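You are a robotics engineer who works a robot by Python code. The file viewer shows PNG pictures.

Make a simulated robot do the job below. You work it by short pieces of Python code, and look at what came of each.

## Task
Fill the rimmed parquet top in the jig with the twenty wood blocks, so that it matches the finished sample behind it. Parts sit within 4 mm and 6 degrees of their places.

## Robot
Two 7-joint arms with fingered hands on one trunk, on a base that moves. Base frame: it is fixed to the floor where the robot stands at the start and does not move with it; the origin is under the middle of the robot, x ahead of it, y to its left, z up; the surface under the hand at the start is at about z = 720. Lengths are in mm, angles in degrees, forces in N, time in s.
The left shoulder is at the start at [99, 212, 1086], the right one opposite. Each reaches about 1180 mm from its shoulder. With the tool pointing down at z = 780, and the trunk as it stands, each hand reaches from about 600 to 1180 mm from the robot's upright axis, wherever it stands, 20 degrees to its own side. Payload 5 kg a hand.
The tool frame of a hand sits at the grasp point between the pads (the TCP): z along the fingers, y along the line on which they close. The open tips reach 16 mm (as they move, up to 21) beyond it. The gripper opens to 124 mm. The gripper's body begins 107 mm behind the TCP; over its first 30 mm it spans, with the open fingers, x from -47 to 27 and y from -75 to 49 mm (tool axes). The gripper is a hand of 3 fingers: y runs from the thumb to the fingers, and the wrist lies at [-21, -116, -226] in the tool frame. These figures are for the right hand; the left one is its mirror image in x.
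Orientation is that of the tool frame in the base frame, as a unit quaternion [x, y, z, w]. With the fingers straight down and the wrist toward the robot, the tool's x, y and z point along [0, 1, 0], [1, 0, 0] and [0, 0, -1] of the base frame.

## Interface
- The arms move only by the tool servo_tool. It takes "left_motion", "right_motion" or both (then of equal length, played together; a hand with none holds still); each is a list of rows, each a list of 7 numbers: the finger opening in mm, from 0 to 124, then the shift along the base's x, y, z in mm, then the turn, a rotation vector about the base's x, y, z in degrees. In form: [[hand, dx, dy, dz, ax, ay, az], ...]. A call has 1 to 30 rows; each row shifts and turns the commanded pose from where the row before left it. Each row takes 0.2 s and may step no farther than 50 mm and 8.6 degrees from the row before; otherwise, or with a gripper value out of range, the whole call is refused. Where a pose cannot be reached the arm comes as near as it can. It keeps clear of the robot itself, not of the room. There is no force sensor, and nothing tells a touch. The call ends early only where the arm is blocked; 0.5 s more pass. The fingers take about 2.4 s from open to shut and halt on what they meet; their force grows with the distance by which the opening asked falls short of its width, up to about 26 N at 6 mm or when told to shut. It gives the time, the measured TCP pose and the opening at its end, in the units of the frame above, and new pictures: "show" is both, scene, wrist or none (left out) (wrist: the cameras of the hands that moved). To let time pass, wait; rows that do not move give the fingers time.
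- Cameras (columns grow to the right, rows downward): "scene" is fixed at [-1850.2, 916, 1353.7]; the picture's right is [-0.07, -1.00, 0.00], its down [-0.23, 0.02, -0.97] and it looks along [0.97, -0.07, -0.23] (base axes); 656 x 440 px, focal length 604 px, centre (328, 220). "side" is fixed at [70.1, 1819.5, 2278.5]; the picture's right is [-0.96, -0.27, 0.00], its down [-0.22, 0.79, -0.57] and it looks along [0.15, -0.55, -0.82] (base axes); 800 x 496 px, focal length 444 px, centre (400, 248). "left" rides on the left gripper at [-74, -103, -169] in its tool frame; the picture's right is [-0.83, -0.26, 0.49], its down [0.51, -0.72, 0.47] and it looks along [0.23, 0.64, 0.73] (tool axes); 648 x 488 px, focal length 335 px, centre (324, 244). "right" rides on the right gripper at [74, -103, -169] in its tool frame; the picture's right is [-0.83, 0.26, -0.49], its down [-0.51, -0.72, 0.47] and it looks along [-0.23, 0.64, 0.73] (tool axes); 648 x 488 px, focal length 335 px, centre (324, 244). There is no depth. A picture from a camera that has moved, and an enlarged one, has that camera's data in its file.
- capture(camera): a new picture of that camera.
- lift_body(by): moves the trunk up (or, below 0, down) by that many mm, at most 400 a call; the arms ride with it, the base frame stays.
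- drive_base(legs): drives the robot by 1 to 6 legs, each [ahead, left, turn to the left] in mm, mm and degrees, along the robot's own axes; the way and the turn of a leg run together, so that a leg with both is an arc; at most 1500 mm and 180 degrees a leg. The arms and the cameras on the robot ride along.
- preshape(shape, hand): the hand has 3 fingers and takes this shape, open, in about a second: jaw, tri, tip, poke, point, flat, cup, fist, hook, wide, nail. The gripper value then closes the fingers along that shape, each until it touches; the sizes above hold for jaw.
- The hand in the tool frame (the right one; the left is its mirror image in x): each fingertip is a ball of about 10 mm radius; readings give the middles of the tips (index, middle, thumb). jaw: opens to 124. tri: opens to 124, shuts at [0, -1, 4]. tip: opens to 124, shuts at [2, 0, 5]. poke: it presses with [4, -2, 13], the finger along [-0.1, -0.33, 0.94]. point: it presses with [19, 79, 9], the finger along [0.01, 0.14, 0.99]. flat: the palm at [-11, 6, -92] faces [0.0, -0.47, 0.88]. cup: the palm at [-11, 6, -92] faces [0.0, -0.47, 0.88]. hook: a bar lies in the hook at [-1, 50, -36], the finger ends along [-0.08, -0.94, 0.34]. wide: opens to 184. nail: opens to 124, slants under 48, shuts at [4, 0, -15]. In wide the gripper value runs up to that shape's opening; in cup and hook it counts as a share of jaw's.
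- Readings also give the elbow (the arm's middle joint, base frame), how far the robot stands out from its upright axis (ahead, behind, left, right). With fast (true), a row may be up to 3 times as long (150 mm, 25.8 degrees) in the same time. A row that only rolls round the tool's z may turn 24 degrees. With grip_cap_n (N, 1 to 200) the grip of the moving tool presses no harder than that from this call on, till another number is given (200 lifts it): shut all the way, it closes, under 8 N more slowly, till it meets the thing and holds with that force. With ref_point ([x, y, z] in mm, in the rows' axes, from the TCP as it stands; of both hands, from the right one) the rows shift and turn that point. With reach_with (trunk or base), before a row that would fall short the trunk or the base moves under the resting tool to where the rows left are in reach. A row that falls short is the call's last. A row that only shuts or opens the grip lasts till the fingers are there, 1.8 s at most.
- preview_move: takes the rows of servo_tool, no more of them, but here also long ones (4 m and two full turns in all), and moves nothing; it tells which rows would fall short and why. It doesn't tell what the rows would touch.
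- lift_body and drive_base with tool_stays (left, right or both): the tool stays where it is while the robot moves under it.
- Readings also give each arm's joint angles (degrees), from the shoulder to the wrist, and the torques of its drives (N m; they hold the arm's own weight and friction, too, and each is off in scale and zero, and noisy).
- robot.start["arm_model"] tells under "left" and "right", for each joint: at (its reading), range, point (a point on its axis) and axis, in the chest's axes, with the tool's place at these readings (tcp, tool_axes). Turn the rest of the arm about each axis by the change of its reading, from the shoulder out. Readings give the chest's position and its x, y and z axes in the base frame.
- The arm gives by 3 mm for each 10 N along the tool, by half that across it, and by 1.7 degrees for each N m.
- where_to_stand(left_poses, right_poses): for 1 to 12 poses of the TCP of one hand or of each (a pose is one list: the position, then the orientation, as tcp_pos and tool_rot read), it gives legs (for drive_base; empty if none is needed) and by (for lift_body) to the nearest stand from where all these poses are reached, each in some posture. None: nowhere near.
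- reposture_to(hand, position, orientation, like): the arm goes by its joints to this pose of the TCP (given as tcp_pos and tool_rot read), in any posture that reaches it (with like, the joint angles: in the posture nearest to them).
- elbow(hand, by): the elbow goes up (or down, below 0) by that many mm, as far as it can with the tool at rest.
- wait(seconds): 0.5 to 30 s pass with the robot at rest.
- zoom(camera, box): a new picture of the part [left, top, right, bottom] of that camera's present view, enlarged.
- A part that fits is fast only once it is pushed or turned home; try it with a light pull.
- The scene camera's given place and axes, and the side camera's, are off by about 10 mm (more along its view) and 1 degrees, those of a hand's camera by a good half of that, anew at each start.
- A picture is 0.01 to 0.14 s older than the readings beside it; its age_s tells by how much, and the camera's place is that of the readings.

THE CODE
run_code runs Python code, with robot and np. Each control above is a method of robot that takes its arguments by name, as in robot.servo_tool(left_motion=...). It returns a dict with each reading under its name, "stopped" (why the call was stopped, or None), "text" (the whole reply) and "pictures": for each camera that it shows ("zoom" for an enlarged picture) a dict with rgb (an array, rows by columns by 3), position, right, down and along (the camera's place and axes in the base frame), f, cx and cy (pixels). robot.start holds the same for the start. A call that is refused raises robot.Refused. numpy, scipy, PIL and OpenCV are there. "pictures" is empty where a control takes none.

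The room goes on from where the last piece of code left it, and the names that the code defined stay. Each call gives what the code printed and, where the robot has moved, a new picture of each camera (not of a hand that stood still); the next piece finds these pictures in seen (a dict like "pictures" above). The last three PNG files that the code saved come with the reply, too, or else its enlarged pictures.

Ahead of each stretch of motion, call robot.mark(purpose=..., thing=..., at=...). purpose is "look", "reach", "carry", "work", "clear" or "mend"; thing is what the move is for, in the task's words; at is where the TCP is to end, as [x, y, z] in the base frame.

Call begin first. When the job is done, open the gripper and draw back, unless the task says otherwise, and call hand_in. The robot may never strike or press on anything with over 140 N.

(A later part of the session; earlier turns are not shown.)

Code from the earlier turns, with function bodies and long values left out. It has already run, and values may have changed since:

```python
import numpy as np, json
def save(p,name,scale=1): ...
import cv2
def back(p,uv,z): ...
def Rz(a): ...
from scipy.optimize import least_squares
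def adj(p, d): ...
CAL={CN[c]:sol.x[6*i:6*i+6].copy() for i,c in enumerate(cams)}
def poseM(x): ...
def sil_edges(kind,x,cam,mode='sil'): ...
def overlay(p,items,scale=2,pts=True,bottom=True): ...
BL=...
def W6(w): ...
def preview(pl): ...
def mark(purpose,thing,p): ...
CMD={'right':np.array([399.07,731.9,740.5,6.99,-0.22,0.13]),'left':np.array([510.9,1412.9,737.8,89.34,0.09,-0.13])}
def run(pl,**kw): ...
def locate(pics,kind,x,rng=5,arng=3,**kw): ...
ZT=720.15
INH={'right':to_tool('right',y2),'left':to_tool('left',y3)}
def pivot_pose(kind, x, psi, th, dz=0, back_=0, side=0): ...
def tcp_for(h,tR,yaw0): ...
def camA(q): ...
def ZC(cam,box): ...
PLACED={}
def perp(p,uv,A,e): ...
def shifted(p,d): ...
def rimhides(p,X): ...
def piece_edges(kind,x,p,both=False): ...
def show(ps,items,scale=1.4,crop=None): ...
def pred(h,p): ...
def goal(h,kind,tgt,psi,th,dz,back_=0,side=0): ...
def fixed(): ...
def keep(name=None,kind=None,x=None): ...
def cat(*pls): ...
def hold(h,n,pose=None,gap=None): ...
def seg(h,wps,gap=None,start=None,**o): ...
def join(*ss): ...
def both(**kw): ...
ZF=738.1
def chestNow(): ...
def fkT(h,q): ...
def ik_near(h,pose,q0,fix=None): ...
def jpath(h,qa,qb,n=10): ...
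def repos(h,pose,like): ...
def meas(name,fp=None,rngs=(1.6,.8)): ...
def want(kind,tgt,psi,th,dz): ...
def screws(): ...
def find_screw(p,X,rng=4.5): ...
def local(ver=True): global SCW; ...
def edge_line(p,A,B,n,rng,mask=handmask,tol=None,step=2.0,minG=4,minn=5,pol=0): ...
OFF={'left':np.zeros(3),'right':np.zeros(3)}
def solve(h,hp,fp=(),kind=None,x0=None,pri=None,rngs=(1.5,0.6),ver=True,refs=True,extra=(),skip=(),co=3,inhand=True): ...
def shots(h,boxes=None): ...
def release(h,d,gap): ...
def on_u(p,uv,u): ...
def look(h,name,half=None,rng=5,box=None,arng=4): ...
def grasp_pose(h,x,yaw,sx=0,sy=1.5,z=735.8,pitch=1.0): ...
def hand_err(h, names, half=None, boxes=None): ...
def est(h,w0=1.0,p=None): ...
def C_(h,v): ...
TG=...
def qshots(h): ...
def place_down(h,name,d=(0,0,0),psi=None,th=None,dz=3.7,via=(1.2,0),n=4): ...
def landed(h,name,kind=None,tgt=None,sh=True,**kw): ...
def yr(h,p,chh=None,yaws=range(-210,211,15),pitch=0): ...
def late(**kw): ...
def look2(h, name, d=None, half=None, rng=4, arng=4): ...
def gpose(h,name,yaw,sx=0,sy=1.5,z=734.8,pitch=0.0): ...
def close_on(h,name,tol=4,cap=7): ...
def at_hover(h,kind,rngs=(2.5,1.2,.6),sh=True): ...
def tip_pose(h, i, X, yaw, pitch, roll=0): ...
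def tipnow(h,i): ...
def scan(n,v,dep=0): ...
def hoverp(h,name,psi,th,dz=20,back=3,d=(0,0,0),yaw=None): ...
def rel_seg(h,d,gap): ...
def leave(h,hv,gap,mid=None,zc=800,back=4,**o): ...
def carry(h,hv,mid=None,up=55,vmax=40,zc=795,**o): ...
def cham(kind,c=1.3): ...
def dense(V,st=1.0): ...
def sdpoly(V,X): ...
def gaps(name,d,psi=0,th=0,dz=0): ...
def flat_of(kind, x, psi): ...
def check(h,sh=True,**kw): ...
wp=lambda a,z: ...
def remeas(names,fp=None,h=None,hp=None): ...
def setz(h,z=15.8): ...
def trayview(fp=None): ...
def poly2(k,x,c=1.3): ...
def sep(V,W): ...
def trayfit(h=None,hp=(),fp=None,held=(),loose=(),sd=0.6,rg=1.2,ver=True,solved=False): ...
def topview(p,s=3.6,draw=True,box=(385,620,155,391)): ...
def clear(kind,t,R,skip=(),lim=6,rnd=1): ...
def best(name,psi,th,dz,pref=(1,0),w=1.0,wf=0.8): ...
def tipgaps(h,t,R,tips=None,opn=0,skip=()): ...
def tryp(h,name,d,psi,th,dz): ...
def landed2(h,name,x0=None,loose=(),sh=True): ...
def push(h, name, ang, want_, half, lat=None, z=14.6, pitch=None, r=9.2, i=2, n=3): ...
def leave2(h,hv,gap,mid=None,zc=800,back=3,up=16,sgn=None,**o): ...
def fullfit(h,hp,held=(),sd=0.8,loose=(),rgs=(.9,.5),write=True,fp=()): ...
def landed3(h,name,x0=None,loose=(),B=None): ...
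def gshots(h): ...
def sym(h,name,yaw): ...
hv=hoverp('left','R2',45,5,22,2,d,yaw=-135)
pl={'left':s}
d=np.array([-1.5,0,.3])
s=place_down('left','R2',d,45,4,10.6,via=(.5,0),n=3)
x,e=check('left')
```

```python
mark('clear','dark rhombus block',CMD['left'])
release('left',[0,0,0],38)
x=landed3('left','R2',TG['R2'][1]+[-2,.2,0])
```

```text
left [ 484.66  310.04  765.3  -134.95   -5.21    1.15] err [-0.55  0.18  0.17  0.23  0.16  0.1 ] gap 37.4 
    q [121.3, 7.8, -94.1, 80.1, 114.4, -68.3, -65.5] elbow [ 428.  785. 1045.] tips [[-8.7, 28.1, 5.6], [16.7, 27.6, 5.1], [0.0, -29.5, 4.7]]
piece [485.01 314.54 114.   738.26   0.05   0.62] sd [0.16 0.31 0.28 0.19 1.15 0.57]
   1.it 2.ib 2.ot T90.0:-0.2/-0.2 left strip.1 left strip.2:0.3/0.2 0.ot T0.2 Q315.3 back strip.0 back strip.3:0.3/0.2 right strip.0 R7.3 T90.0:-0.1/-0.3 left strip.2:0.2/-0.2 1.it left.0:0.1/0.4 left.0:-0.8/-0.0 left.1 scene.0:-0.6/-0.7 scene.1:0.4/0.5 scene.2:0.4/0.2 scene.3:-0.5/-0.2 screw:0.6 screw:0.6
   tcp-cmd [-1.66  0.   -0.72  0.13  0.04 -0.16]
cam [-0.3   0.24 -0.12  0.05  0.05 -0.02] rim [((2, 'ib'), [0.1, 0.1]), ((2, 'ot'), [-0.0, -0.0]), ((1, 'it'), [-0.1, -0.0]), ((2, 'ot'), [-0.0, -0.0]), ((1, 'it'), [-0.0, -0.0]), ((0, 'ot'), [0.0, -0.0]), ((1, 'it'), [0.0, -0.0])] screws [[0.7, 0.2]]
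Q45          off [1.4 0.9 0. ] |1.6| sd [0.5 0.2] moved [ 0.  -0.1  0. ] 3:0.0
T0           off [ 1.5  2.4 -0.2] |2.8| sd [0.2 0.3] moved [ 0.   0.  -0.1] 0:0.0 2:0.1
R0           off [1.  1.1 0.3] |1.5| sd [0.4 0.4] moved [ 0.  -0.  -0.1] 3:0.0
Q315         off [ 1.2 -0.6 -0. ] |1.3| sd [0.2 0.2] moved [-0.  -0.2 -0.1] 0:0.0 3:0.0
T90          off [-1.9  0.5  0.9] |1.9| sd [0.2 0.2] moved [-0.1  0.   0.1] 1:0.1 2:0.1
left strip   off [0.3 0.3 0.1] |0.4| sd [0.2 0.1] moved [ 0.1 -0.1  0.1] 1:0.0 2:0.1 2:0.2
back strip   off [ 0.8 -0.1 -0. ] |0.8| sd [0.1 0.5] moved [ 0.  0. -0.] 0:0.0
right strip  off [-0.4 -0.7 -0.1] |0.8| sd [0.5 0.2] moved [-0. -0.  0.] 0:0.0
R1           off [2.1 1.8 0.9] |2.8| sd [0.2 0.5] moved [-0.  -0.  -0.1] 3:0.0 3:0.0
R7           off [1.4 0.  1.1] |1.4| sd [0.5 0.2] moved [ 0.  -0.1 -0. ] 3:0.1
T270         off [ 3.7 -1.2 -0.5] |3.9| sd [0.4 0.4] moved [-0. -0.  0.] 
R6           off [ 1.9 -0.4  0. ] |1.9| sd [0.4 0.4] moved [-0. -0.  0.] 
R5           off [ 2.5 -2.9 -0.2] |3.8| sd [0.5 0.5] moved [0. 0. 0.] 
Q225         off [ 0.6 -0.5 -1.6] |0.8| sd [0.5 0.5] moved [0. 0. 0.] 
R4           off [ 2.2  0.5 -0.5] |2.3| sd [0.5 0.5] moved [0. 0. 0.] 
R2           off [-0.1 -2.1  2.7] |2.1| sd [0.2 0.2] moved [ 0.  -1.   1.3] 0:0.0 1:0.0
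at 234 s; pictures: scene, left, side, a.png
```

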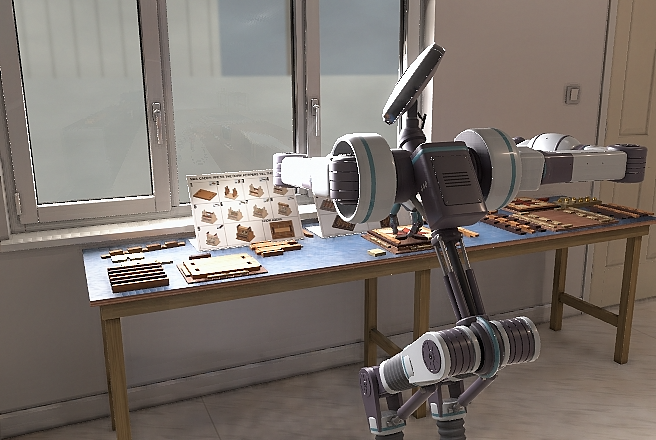

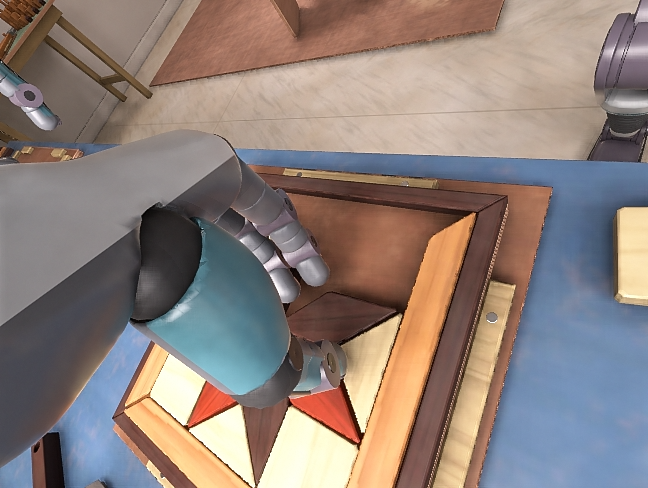

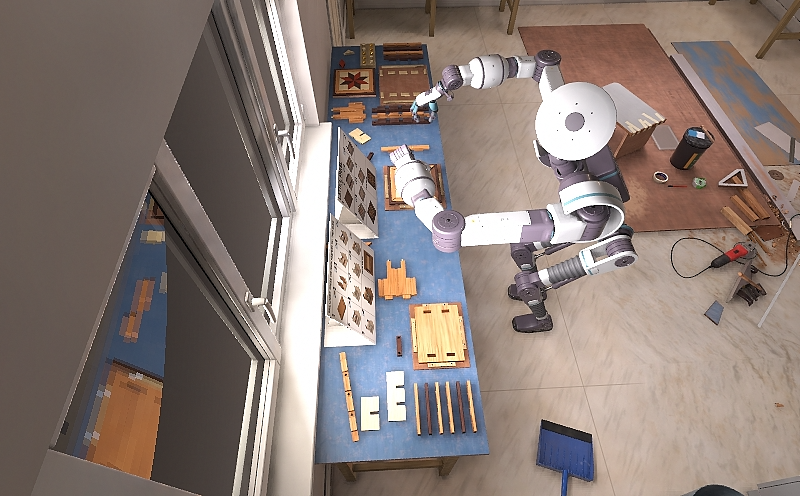

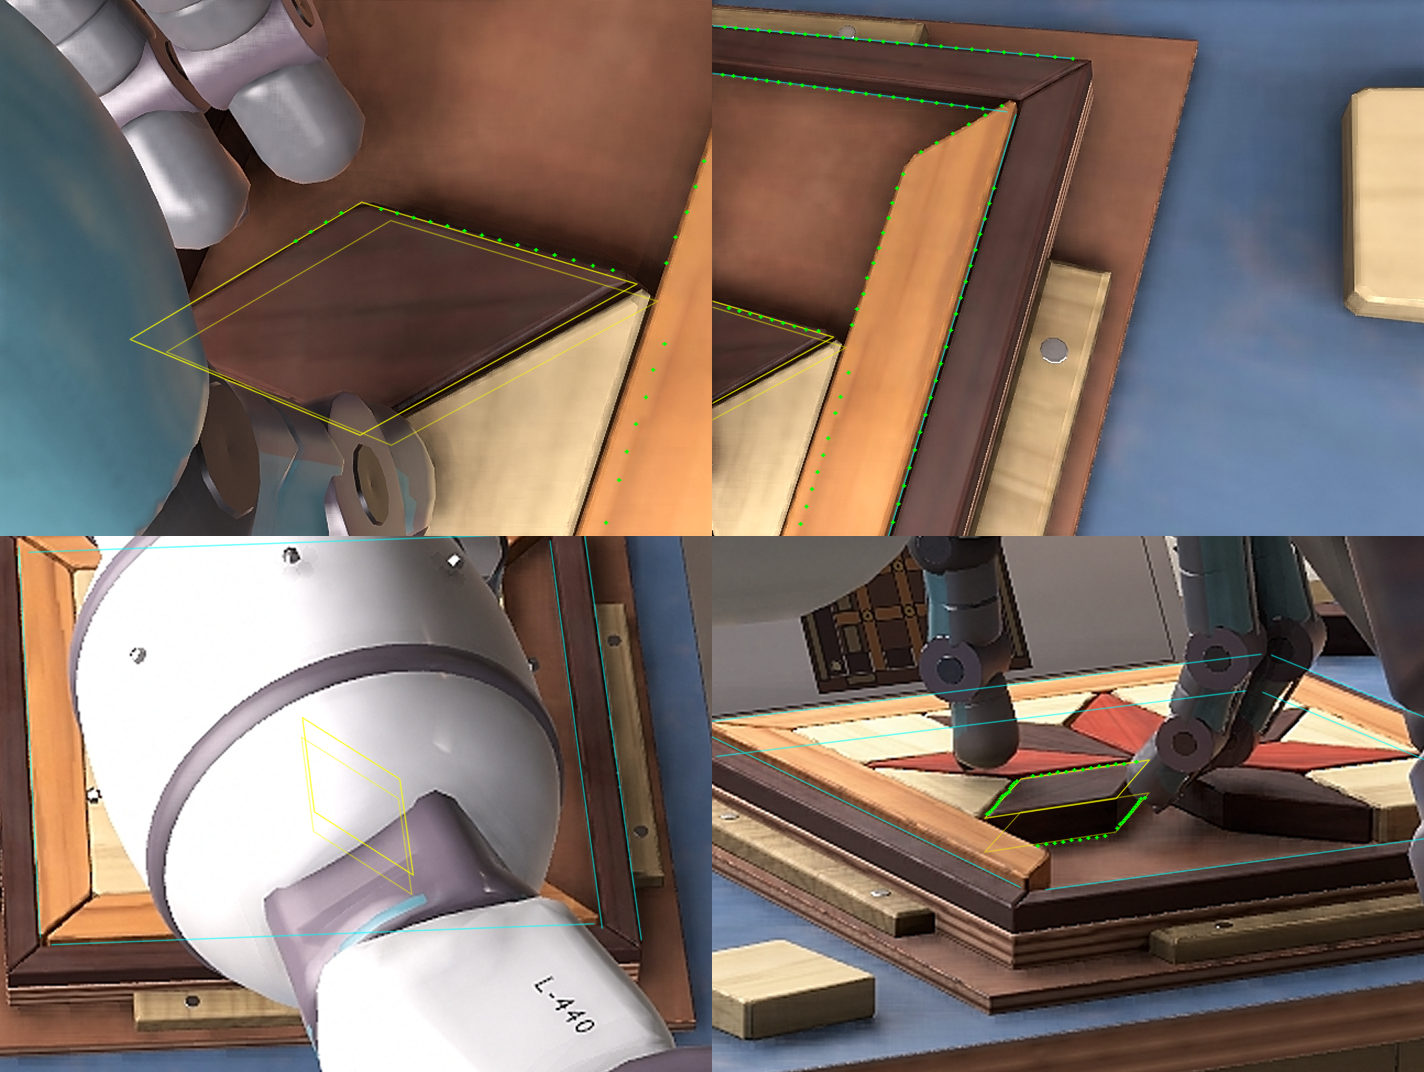

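```python
p=ZC('left',[285,270,415,368]);q=shifted(p,fullfit.d)
im=np.clip((q['rgb'].astype(float)/255)**.55*300-40,0,255).astype(np.uint8);q2=dict(q);q2['rgb']=im
a=cv2.resize(im,None,fx=1.5,fy=1.5,interpolation=cv2.INTER_CUBIC)
b=overlay(q2,[('R',np.r_[TG['R2'][1]+[-2,0,.5],ZF,0,0],(0,255,0))],1.5,pts=False)
save(np.vstack([a,b]),'a.png')
```

```text
at 234 s; pictures: a.png
```

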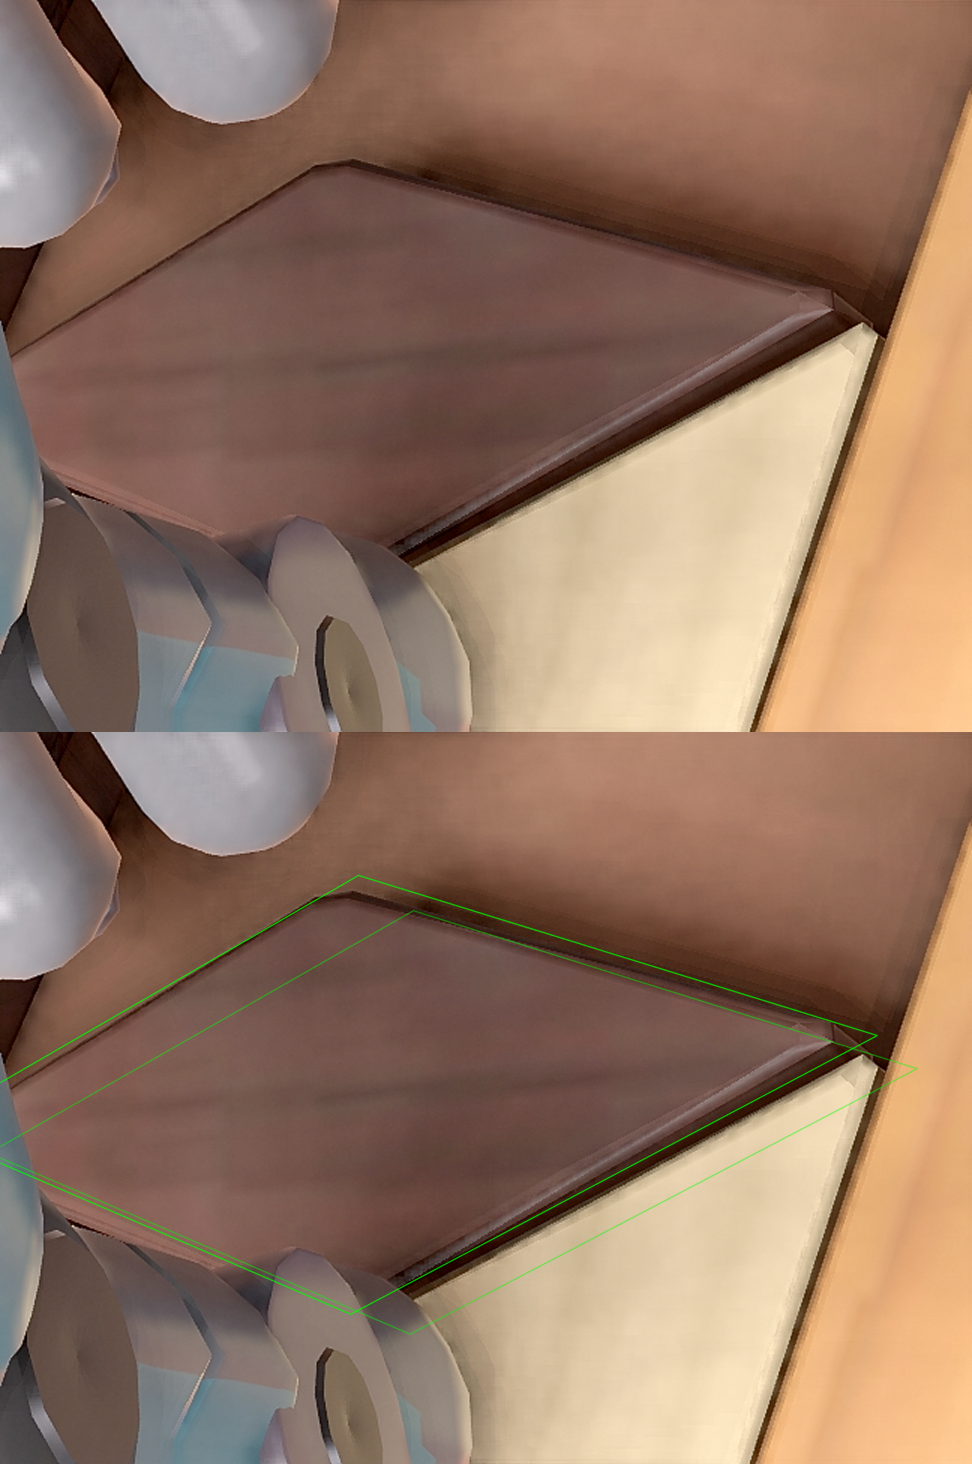

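```python
def handfit(q,kind,x0,edges,sc=1.0):
    def f(x):
        t,R=poseM(np.r_[x,ZF,0,0]);E={e[3]:e for e in sil_edges(kind,np.r_[x,ZF,0,0],q)};r=[]
        for i,uv in edges.items():
            a,b=E[i][:2];r.append(perp(q,np.array(uv,float)/sc,t+R@a,R@(b-a)/np.linalg.norm(b-a)))
        return np.concatenate(r)
    s=least_squares(f,x0);print(s.x.round(2),s.fun.round(2));return s.x
xr=handfit(q,'R',TG['R2'][1],{0:[(353,159),(833,291)],1:[(315,166),(10,349)]},1.5);print(xr-TG['R2'][1]);PLACED['R2']=('R',np.r_[xr,ZF,0,0])
p=ZC('side',[410,195,470,235]);xq=locate(p,'Q',[*BL['Q2'][1][:3],ZT],rng=6,arng=8,ver=True);save(overlay(p,[('Q',xq,(255,255,0))],1),'a.png');BL['Q2']=('Q',xq)
for y in (-172,-82): print(y,yr('left',[396,472,735],chestNow(),[y]))
```

```text
[484.34 314.08 114.58] [ 0.09 -0.09  0.14 -0.14]
[-0.76 -1.58  2.  ]
Q [403.1  463.93  14.02 719.64   0.     0.  ] [(0, 6, 9, 0.01), (1, 3, 4, 0.06), (3, 4, 5, 0.02)]
-172 -172:27
-82 -82:22
at 234 s; pictures: a.png
```

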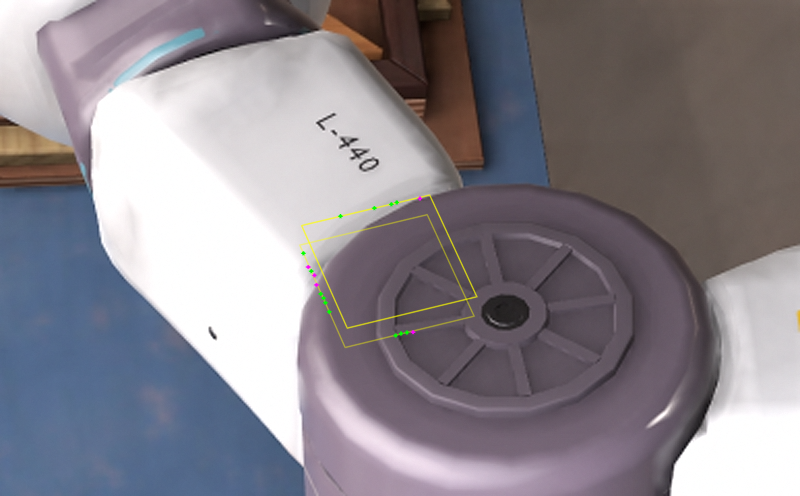

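```python
p1=shifted(ZC('left',[500,200,648,320]),fullfit.d);p2=ZC('scene',[355,235,400,265])
xq=locate([p1,p2],'Q',[396.9,470.9,7,ZT],rng=5,arng=6,ver=True);save(np.hstack([overlay(p1,[('Q',xq,(255,255,0))],1)[:440],overlay(p2,[('Q',xq,(255,255,0))],1)[:440]]),'a.png');BL['Q2']=('Q',xq)
OFF['left']=np.array([-1.,.2,0.])
g=gpose('left','Q2',xq[2]-90,-1.5);hv=g+W6([0,0,32])
s=leave2('left',hv,57,zc=795);pl={'left':s};preview(pl);print(s[0].round(0))
```

```text
Q [396.05 471.62   8.16 719.64   0.     0.  ] [(0, 4, 4, -0.01), (2, 4, 4, -0.1), (3, 20, 20, 0.02), (0, 3, 7, -0.34), (1, 0, 10, 0.49), (2, 8, 11, -0.13)]
11 rows: every row is in reach
left fingertips at the last pose, as now bent (base frame): [[228.0, 544.0, 763.0], [249.0, 555.0, 763.0], [208.0, 599.0, 764.0]]
[[ 485.  310.  765. -135.   -5.    1.]
 [ 483.  308.  781. -135.   -5.    1.]
 [ 480.  314.  792. -133.   -5.    1.]
 [ 473.  327.  802. -128.   -5.    1.]
 [ 463.  346.  806. -121.   -4.    1.]
 [ 453.  365.  806. -115.   -3.    1.]
 [ 443.  383.  804. -108.   -3.    0.]
 [ 433.  402.  800. -101.   -2.    0.]
 [ 422.  422.  794.  -94.   -1.    0.]
 [ 410.  445.  785.  -87.   -1.    0.]
 [ 400.  461.  774.  -83.   -0.    0.]
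 [ 396.  470.  767.  -82.    0.    0.]]
at 234 s; pictures: scene, side, a.png
```

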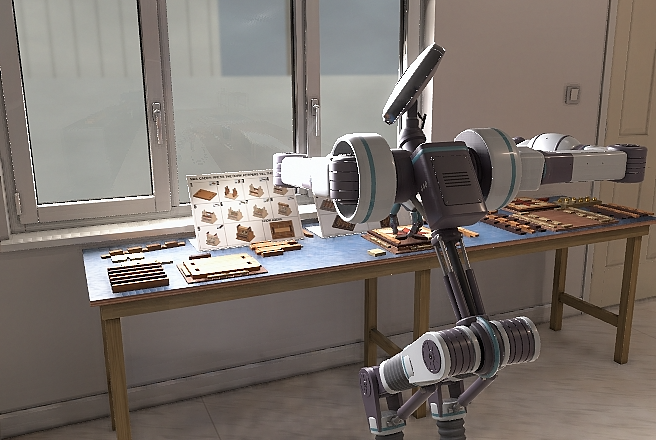

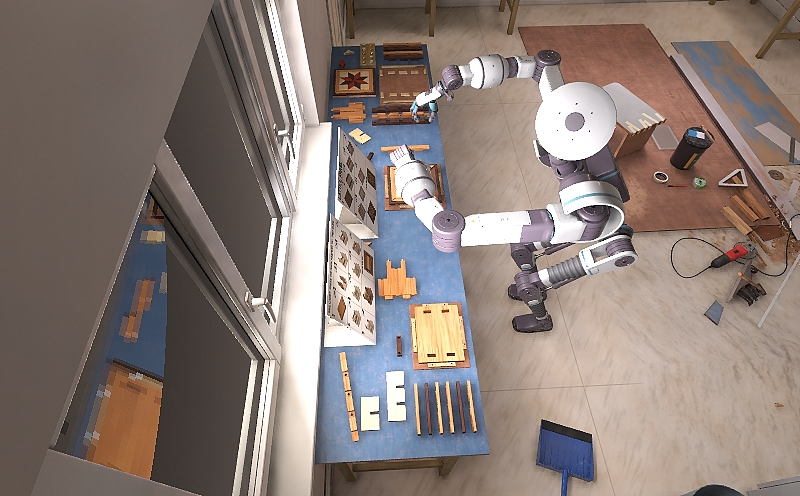

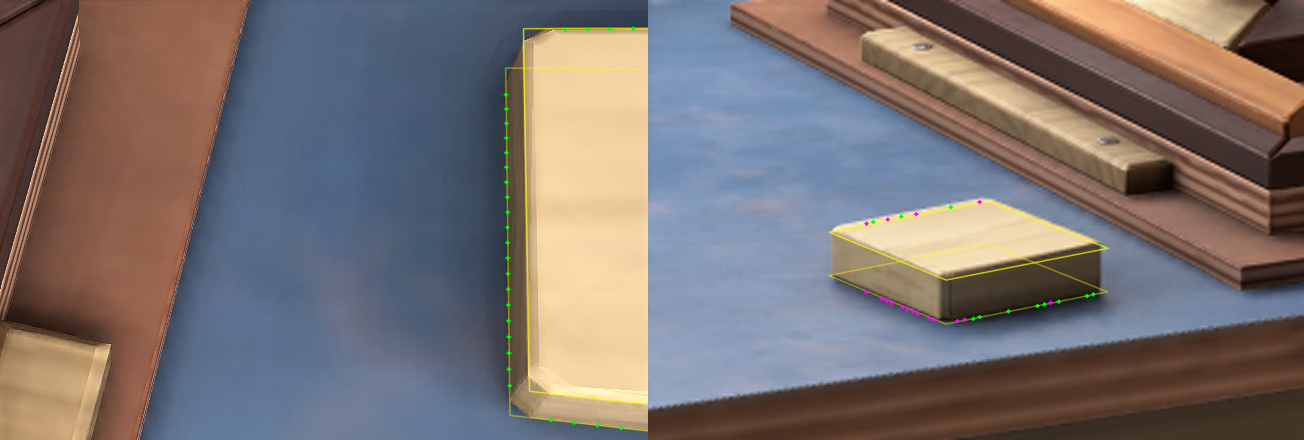

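```python
mark('reach','light square block',g);run(pl);print(est('left'));x=look('left','Q2');save(look.im,'b.png')
g=gpose('left','Q2',x[2]-90,-1.5);g[2]=734.4-np.clip(OFF['left'][2],-1.3,2);print(g)
assert np.abs(g-CMD['left'])[[0,1,3]].max()<5
run({'left':seg('left',[g+W6([0,0,12]),g],n=4)});print(est('left',.5));print(CMD['left'][:3]+OFF['left'])
if CMD['left'][2]+OFF['left'][2]<736: close_on('left','Q2')
else: look('left','Q2')
save(look.im,'a.png')
```

```text
left [393.67 469.38 768.1  -81.89   0.11  -0.03] err [-2.11 -0.34  1.3  -0.05  0.11 -0.03] gap 56.7 
    q [129.5, 36.5, -106.5, 123.4, 75.5, -39.9, 14.1] elbow [ 369. 1017. 1101.] tips [[-7.9, 38.2, 4.8], [15.4, 38.2, 4.9], [-0.3, -38.8, 3.1]]
[-1.44 -0.13  0.57]
Q [397.95 473.19   8.16 719.64   0.     0.  ] [(1, 9, 9, 0.06), (2, 20, 20, 0.0), (3, 16, 16, 0.04)]
   moved [1.89 1.57 0.  ]
[398.11 471.62 733.83 -81.84   0.     0.  ]
left [397.23 472.39 736.3  -81.89  -0.03  -0.11] err [-0.88  0.77  2.47 -0.05 -0.03 -0.11] gap 56.8 
    q [127.4, 36.3, -108.3, 122.1, 72.7, -38.2, 13.9] elbow [ 374. 1014. 1084.] tips [[-7.9, 38.2, 4.8], [15.4, 38.2, 4.9], [-0.3, -38.8, 3.1]]
[-2.09  0.99  1.27]
[396.02 472.61 735.1 ]
Q [395.78 473.64   8.26 719.64   0.     0.  ] [(1, 8, 8, -0.02), (2, 20, 20, -0.0), (3, 6, 6, -0.01)]
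   moved [-2.17  0.45  0.1 ]
left [397.36 472.46 736.6  -81.89  -0.03  -0.11] err [-0.75  0.83  2.77 -0.05 -0.03 -0.11] gap 47.4 
    q [127.4, 36.2, -108.3, 122.1, 72.8, -38.3, 13.9] elbow [ 374. 1015. 1082.] tips [[-8.2, 32.5, 4.5], [16.1, 31.0, 4.9], [-0.4, -35.5, 3.9]]
Q [395.36 475.34   9.39 719.64   0.     0.  ] [(1, 6, 6, -0.02), (2, 20, 20, 0.0), (3, 2, 2, -0.01)]
   moved [-0.42  1.71  1.13]
   in hand [-0.27 -2.8  15.47]
at 239 s; pictures: scene, left, side, b.png, a.png
```

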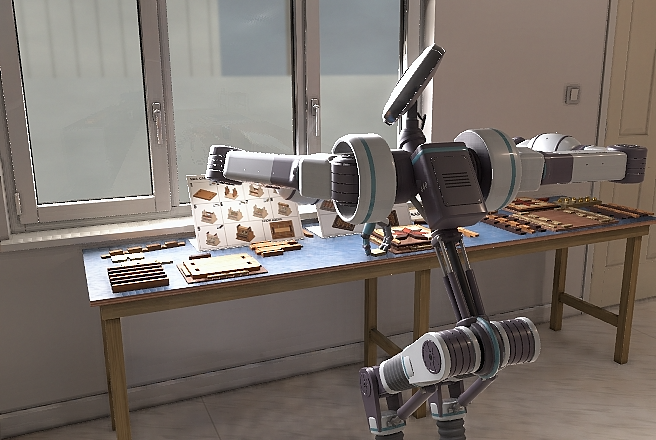

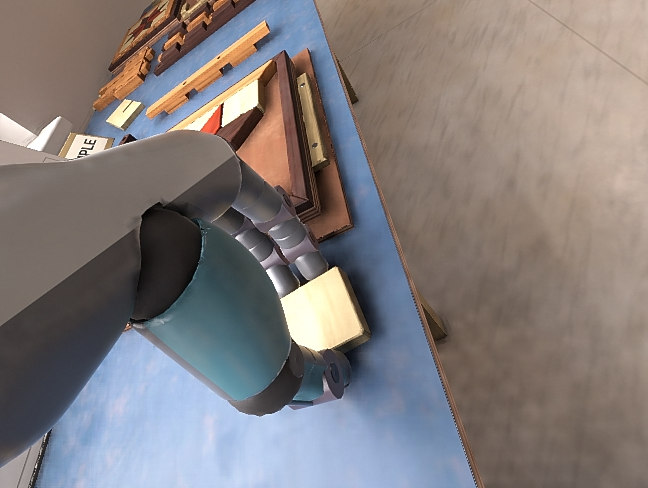

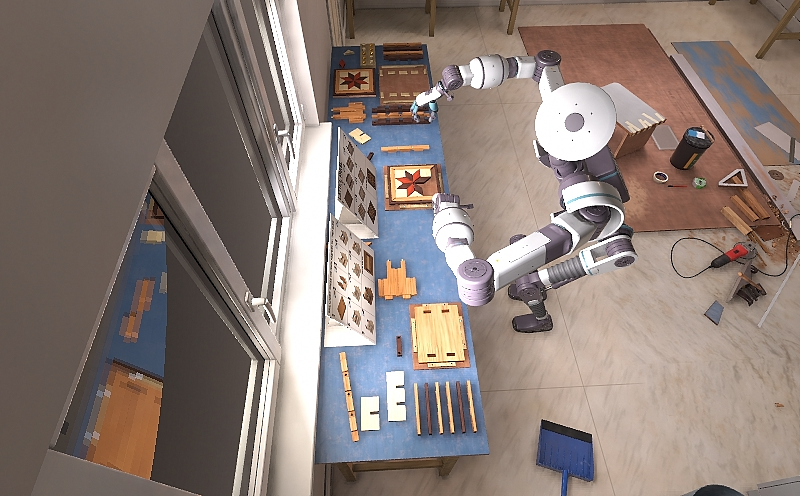

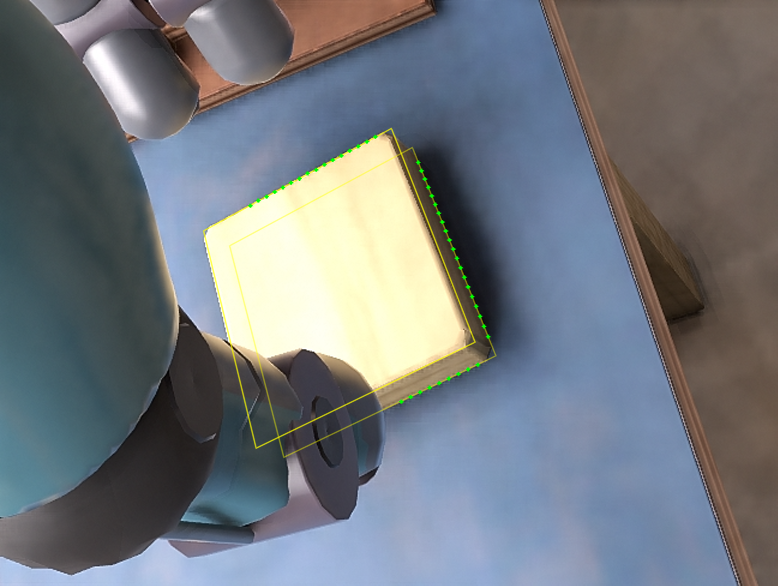

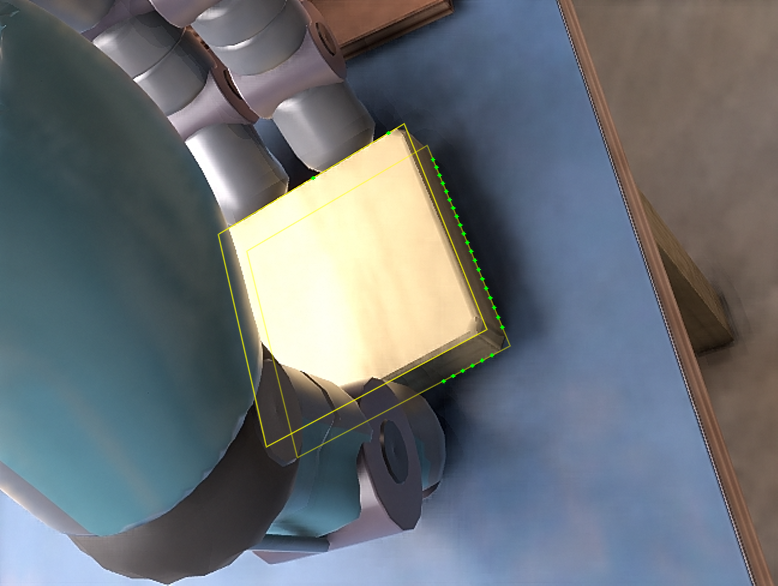

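```python
save(topview(fixed()[0]),'b.png')
for dd in ([.9,-1.6,0],[.9,-.8,0],[1.5,-1,0]): print(dd,gaps('R2',dd))
sym('left','Q135',-90);INH['left']=(np.array([-.3,-2.4,15.3]),INH['left'][1])
d=np.array([-2.,.2,0]);tryp('left','Q135',d,90,9,3.7);tryp('left','Q135',[1.5,.2,0],90,9,3.7)
OFF['left']=np.array([-1.3,.8,.8])
hv=hoverp('left','Q135',90,9,19,2,d,yaw=-90)
s=carry('left',hv,vmax=30,up=50,zc=788);pl={'left':s};preview(pl);print(s[0].round(0))
assert abs(hv[3]+90)<4
mark('carry','light square block',hv);run(pl);x=at_hover('left','Q')
```

```text
[0.9, -1.6, 0] {'R0': 2.1, 'T90': -0.2, 'left strip': 4.1, 'R1': 1.9, 'R7': 3.2, 'R6': 3.6, 'R5': 4.7, 'R4': 0.5}
[0.9, -0.8, 0] {'R0': 2.5, 'T90': -0.8, 'left strip': 3.3, 'R1': 1.9, 'R7': 3.5, 'R6': 4.4, 'R5': 5.4, 'R4': 1.3}
[1.5, -1, 0] {'R0': 2.0, 'T90': -1.1, 'left strip': 3.5, 'R1': 1.3, 'R7': 2.9, 'R6': 4.0, 'R5': 4.8, 'R4': 1.1}
yaw miss 1.2
[-2.   0.2  0. ] 9 3.7 tilt {'T90': 2.2, 'left strip': 1.7, 'R2': 0.6} flat {'T90': 1.9, 'left strip': 0.7, 'R2': 0.6} 
      tips {'index': (0.4, 'floor'), 'middle': (0.6, 'floor'), 'thumb': (0.4, 'left strip')} 
      open {'index': (-0.4, 'floor'), 'middle': (-0.2, 'floor'), 'thumb': (1.2, 'left strip')}
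[1.5, 0.2, 0] 9 3.7 tilt {'T90': -0.2, 'left strip': 1.7, 'R2': -2.7} flat {'T90': -0.9, 'left strip': 0.7, 'R2': -2.7} 
      tips {'index': (0.4, 'floor'), 'middle': (0.6, 'floor'), 'thumb': (0.4, 'left strip')} 
      open {'index': (-0.4, 'floor'), 'middle': (-0.2, 'floor'), 'thumb': (1.2, 'left strip')}
10 rows: every row is in reach
left fingertips at the last pose, as now bent (base frame): [[314.0, 419.0, 766.0], [336.0, 427.0, 766.0], [301.0, 485.0, 777.0]]
[[398. 472. 734. -82.   0.   0.]
 [398. 472. 740. -82.   0.   0.]
 [398. 472. 746. -82.   0.   0.]
 [399. 469. 756. -82.  -0.  -0.]
 [402. 458. 772. -83.  -1.  -0.]
 [410. 432. 784. -85.  -3.  -0.]
 [418. 405. 786. -87.  -5.  -0.]
 [427. 377. 785. -89.  -7.  -0.]
 [435. 349. 781. -90.  -9.  -0.]
 [440. 333. 777. -91.  -9.  -0.]
 [442. 326. 774. -91.  -9.  -0.]]
left [440.12 324.4  774.6  -90.98  -9.2   -0.18] err [-1.83 -1.21  0.38  0.19 -0.2   0.  ] gap 43.7 
    q [130.8, 13.5, -103.8, 100.2, 93.4, -48.9, -1.7] elbow [ 426.  831. 1116.] tips [[-7.8, 30.6, 5.6], [16.1, 31.0, 4.9], [-0.4, -34.6, 3.9]]
piece [441.13 325.61   0.38 757.6    9.09  -0.21] sd [0.12 0.15 0.23 0.15 0.39 0.39]
   left strip.1:0.3/0.3 left strip.2 0.ot2 back strip.0:-0.3/-0.1 2.it left strip.1:0.2/0.3 left strip.2 2.it left strip.1:0.2/0.3 left.1 left.2 left.1 left.2 scene.0:-0.2/-0.4 scene.1:-0.5/0.0 scene.2 scene.3:-0.2/0.3 screw:1.9
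   tcp-cmd [-0.72 -2.92 -2.68  0.12 -0.21 -0.19]
   in hand [-0.07 -2.55 14.39]
at 241 s; pictures: scene, left, side, b.png, a.png
```

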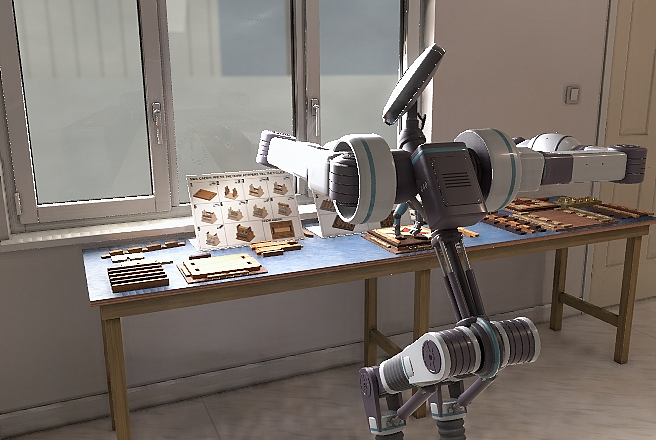

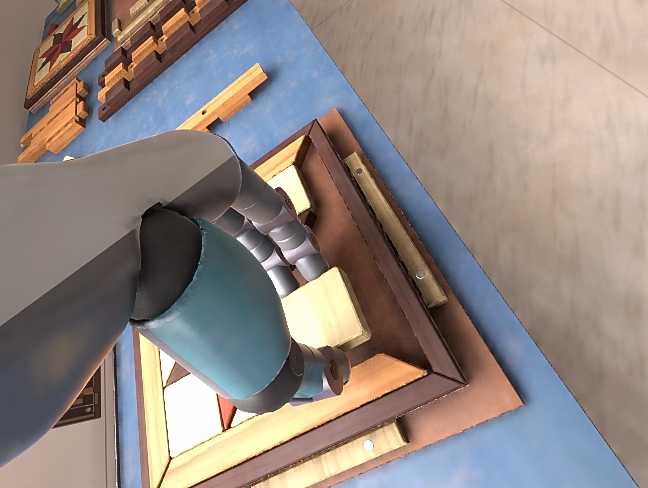

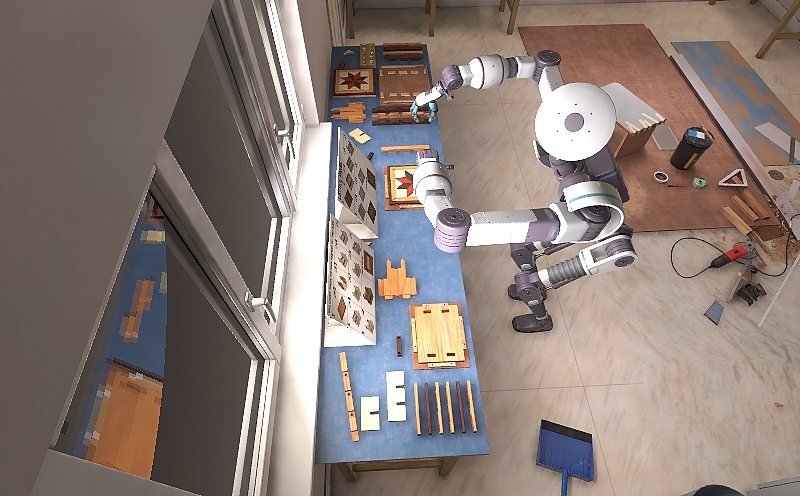

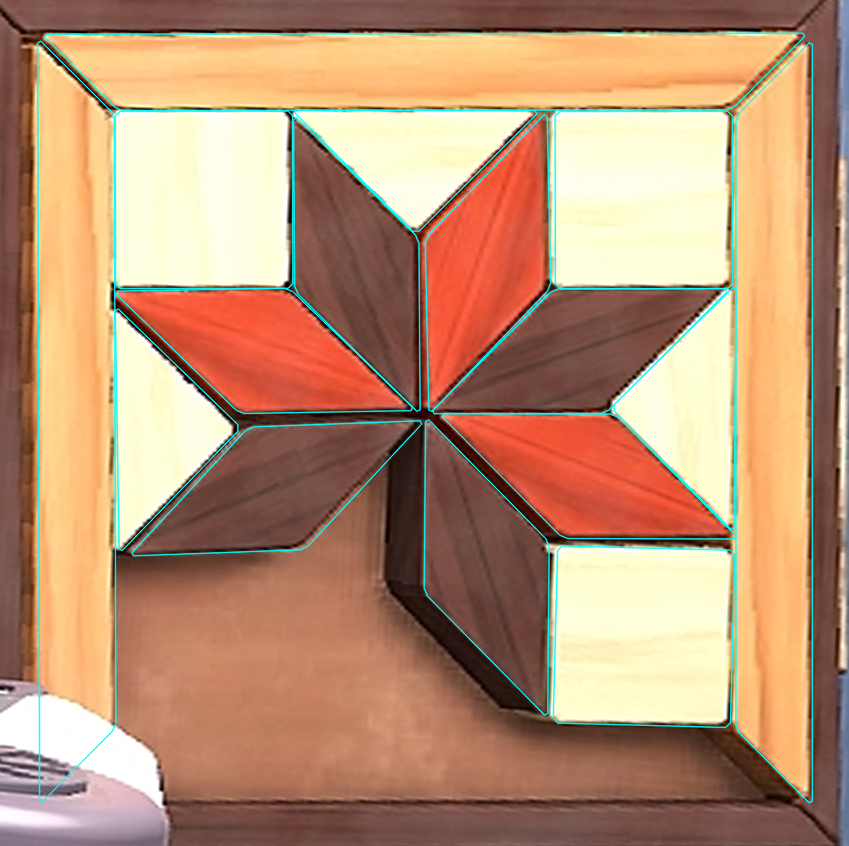

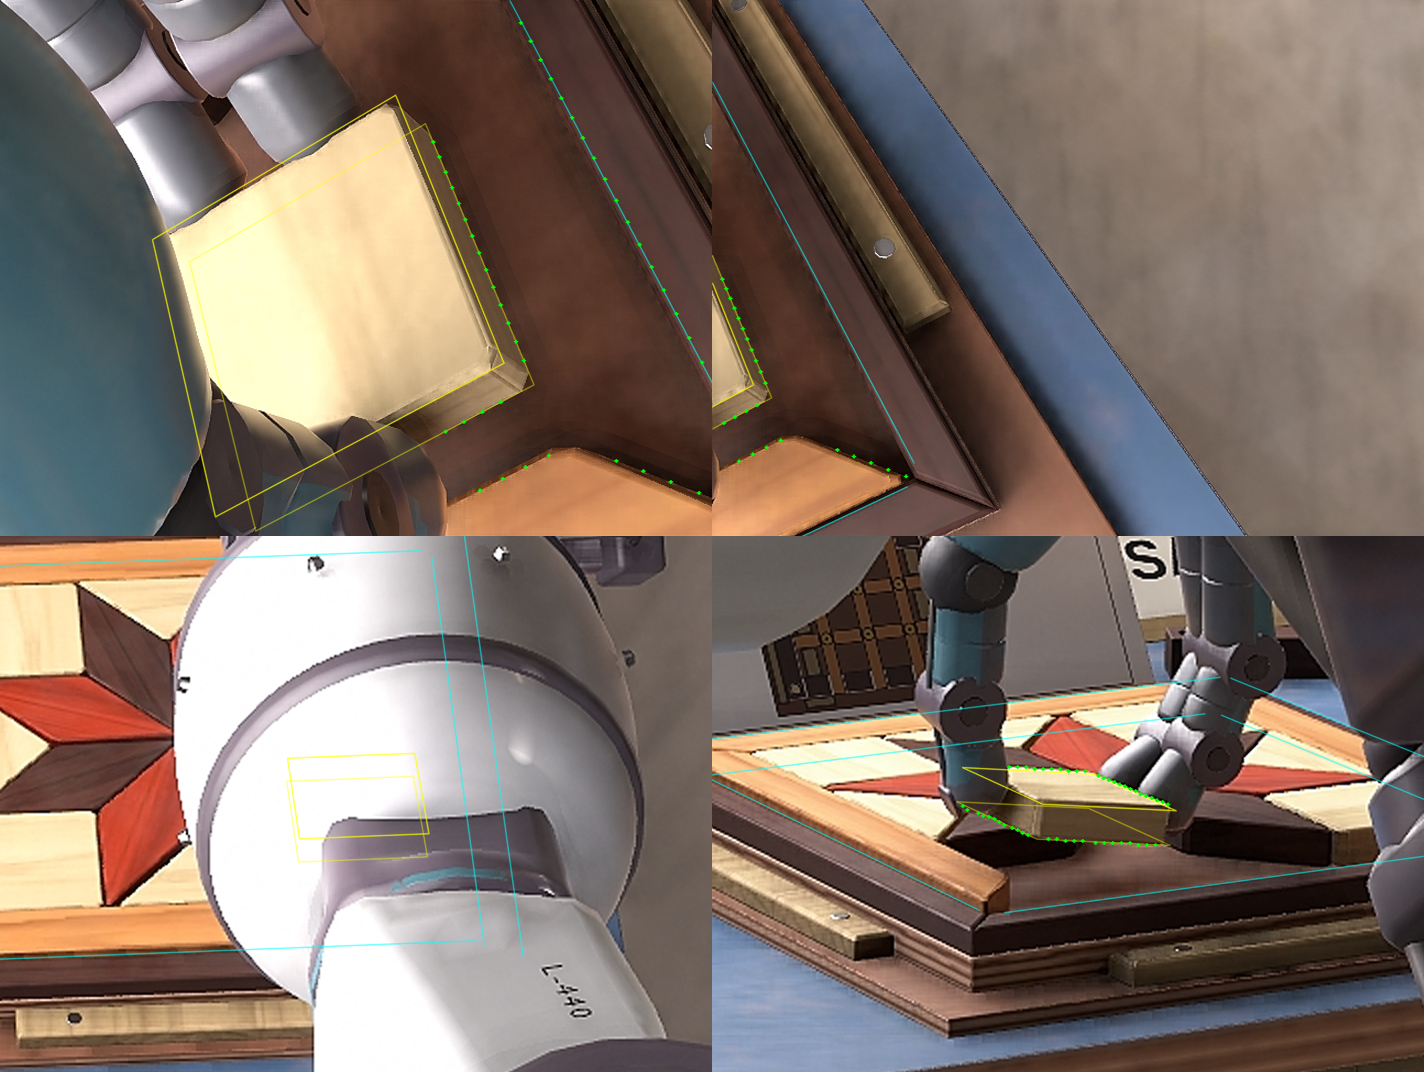

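```python
def qshots2(h):
    B=[[280,110,460,246],[330,300,530,450],[230,370,390,488]]
    if h=='right': B=[[648-b[2],b[1],648-b[0],b[3]] for b in B]
    return qshots(h)+[ZC(h,b) for b in B]
OFF['left']=np.array([-1.3,-1.5,-.5]);hp=qshots2('left');fp=fixed()
x=solve('left',hp,fp,'Q',x,pri=[2.5,2.5,3,1.2,2,2],rngs=(2.5,1.2,.6));OFF['left']=solve.tool[0]-CMD['left'][:3];print(INH['left'][0])
save(np.vstack([show([hp[4],hp[5]],[('Q',x,(255,255,0))],1.1),show([hp[6],hp[3]],[('Q',x,(255,255,0))],1.1)]),'a.png')
```

```text
piece [440.79 325.6   -0.11 757.65   9.07  -0.14] sd [0.12 0.13 0.21 0.16 0.39 0.39]
   2.it:-0.2/-0.7 left strip.1:0.5/0.4 left strip.2 0.ot2 T90.2:-1.0/-1.1 back strip.0:-0.1/-0.2 2.it:-0.3/-0.6 left strip.1:0.4/0.4 left strip.2 2.it:-0.1/-0.4 left strip.1:0.5/0.4 2.it:0.8/0.3 3.ot2 right strip.0:-0.1/-0.2 right strip.3:0.3/0.2 Q225.2:0.3/0.3 2.it:-0.0/-0.3 left strip.1:0.5/0.4 left strip.2 left.1 left.2 left.1 left.2 left.1 left.2 scene.0:-0.2/-0.4 scene.1:-0.5/0.0 scene.2 scene.3:-0.2/0.4 screw:1.3 screw:0.4 screw:2.2
   tcp-cmd [-1.17 -2.86 -2.28 -0.38 -0.09 -0.21]
[ 0.02 -2.44 14.72]
at 241 s; pictures: a.png
```

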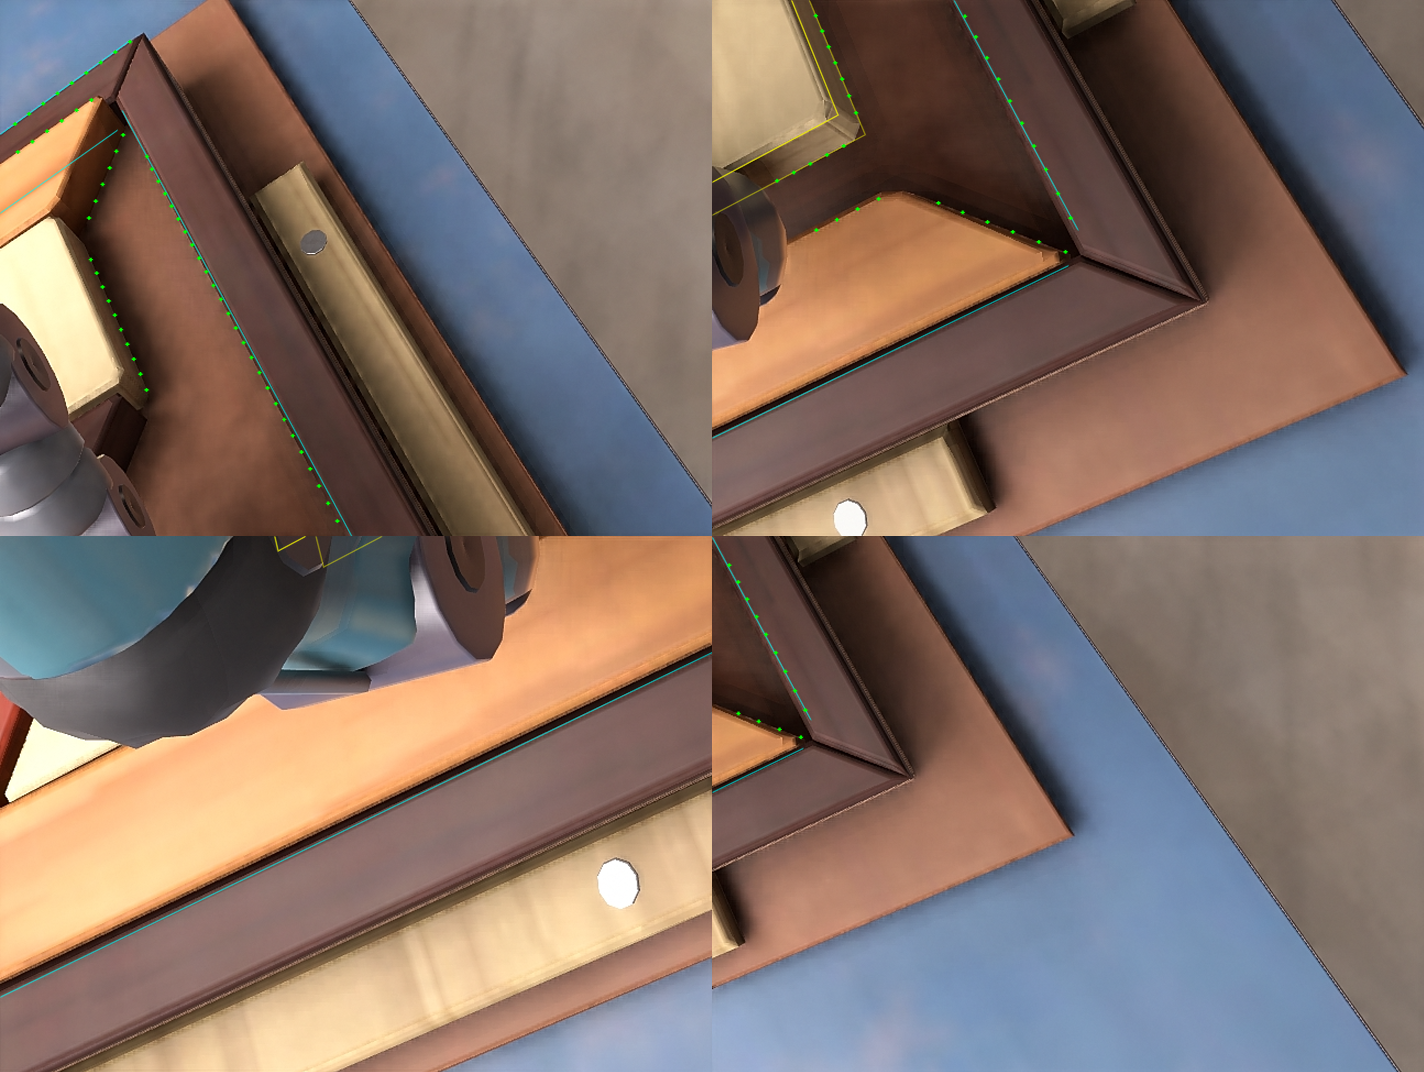

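```python
OFF['left']=np.array([-1.8,-1.5,-.5])
x=solve('left',hp,fp,'Q',x,pri=[2.5,2.5,3,1.2,2,2],rngs=(2.5,1.2,.6),skip=[(2,'it')]);print(INH['left'][0])
for p0,X,uv,k in solve.SO: print(k,(back(adj(p0['raw'],CAL['left']+solve.d),uv,X[2])-X).round(2))
save(np.vstack([show([hp[4],hp[5]],[('Q',x,(255,255,0))],1.1),show([hp[2],hp[1]],[('Q',x,(255,255,0))],1.1)]),'a.png')
```

```text
piece [439.36 325.84   0.38 757.91   9.13  -0.23] sd [0.12 0.13 0.21 0.17 0.39 0.4 ]
   left strip.1:0.4/0.0 left strip.2:0.2/0.2 0.ot2 T90.2 back strip.0 left strip.1:0.3/-0.0 left strip.2:0.2/0.2 left strip.1:0.4/0.1 3.ot2 right strip.0:-0.2/-0.2 right strip.3:0.2/0.2 Q225.2:-0.2/-0.0 left strip.1:0.5/0.0 left strip.2:0.2/0.2 left.1 left.2 left.1 left.2 left.1 left.2 scene.0:-0.2/-0.5 scene.1:-0.4/-0.2 scene.2 scene.3:-0.0/0.4 screw:1.0 screw:0.9 screw:1.0
   tcp-cmd [-2.76 -2.41 -1.24  0.16 -0.34 -0.12]
[ 0.21 -2.07 15.46]
(2, -1) [-0.32 -0.98  0.  ]
(2, 1) [-0.33 -0.78  0.  ]
(1, 1) [-0.48 -0.9   0.  ]
at 241 s; pictures: a.png
```

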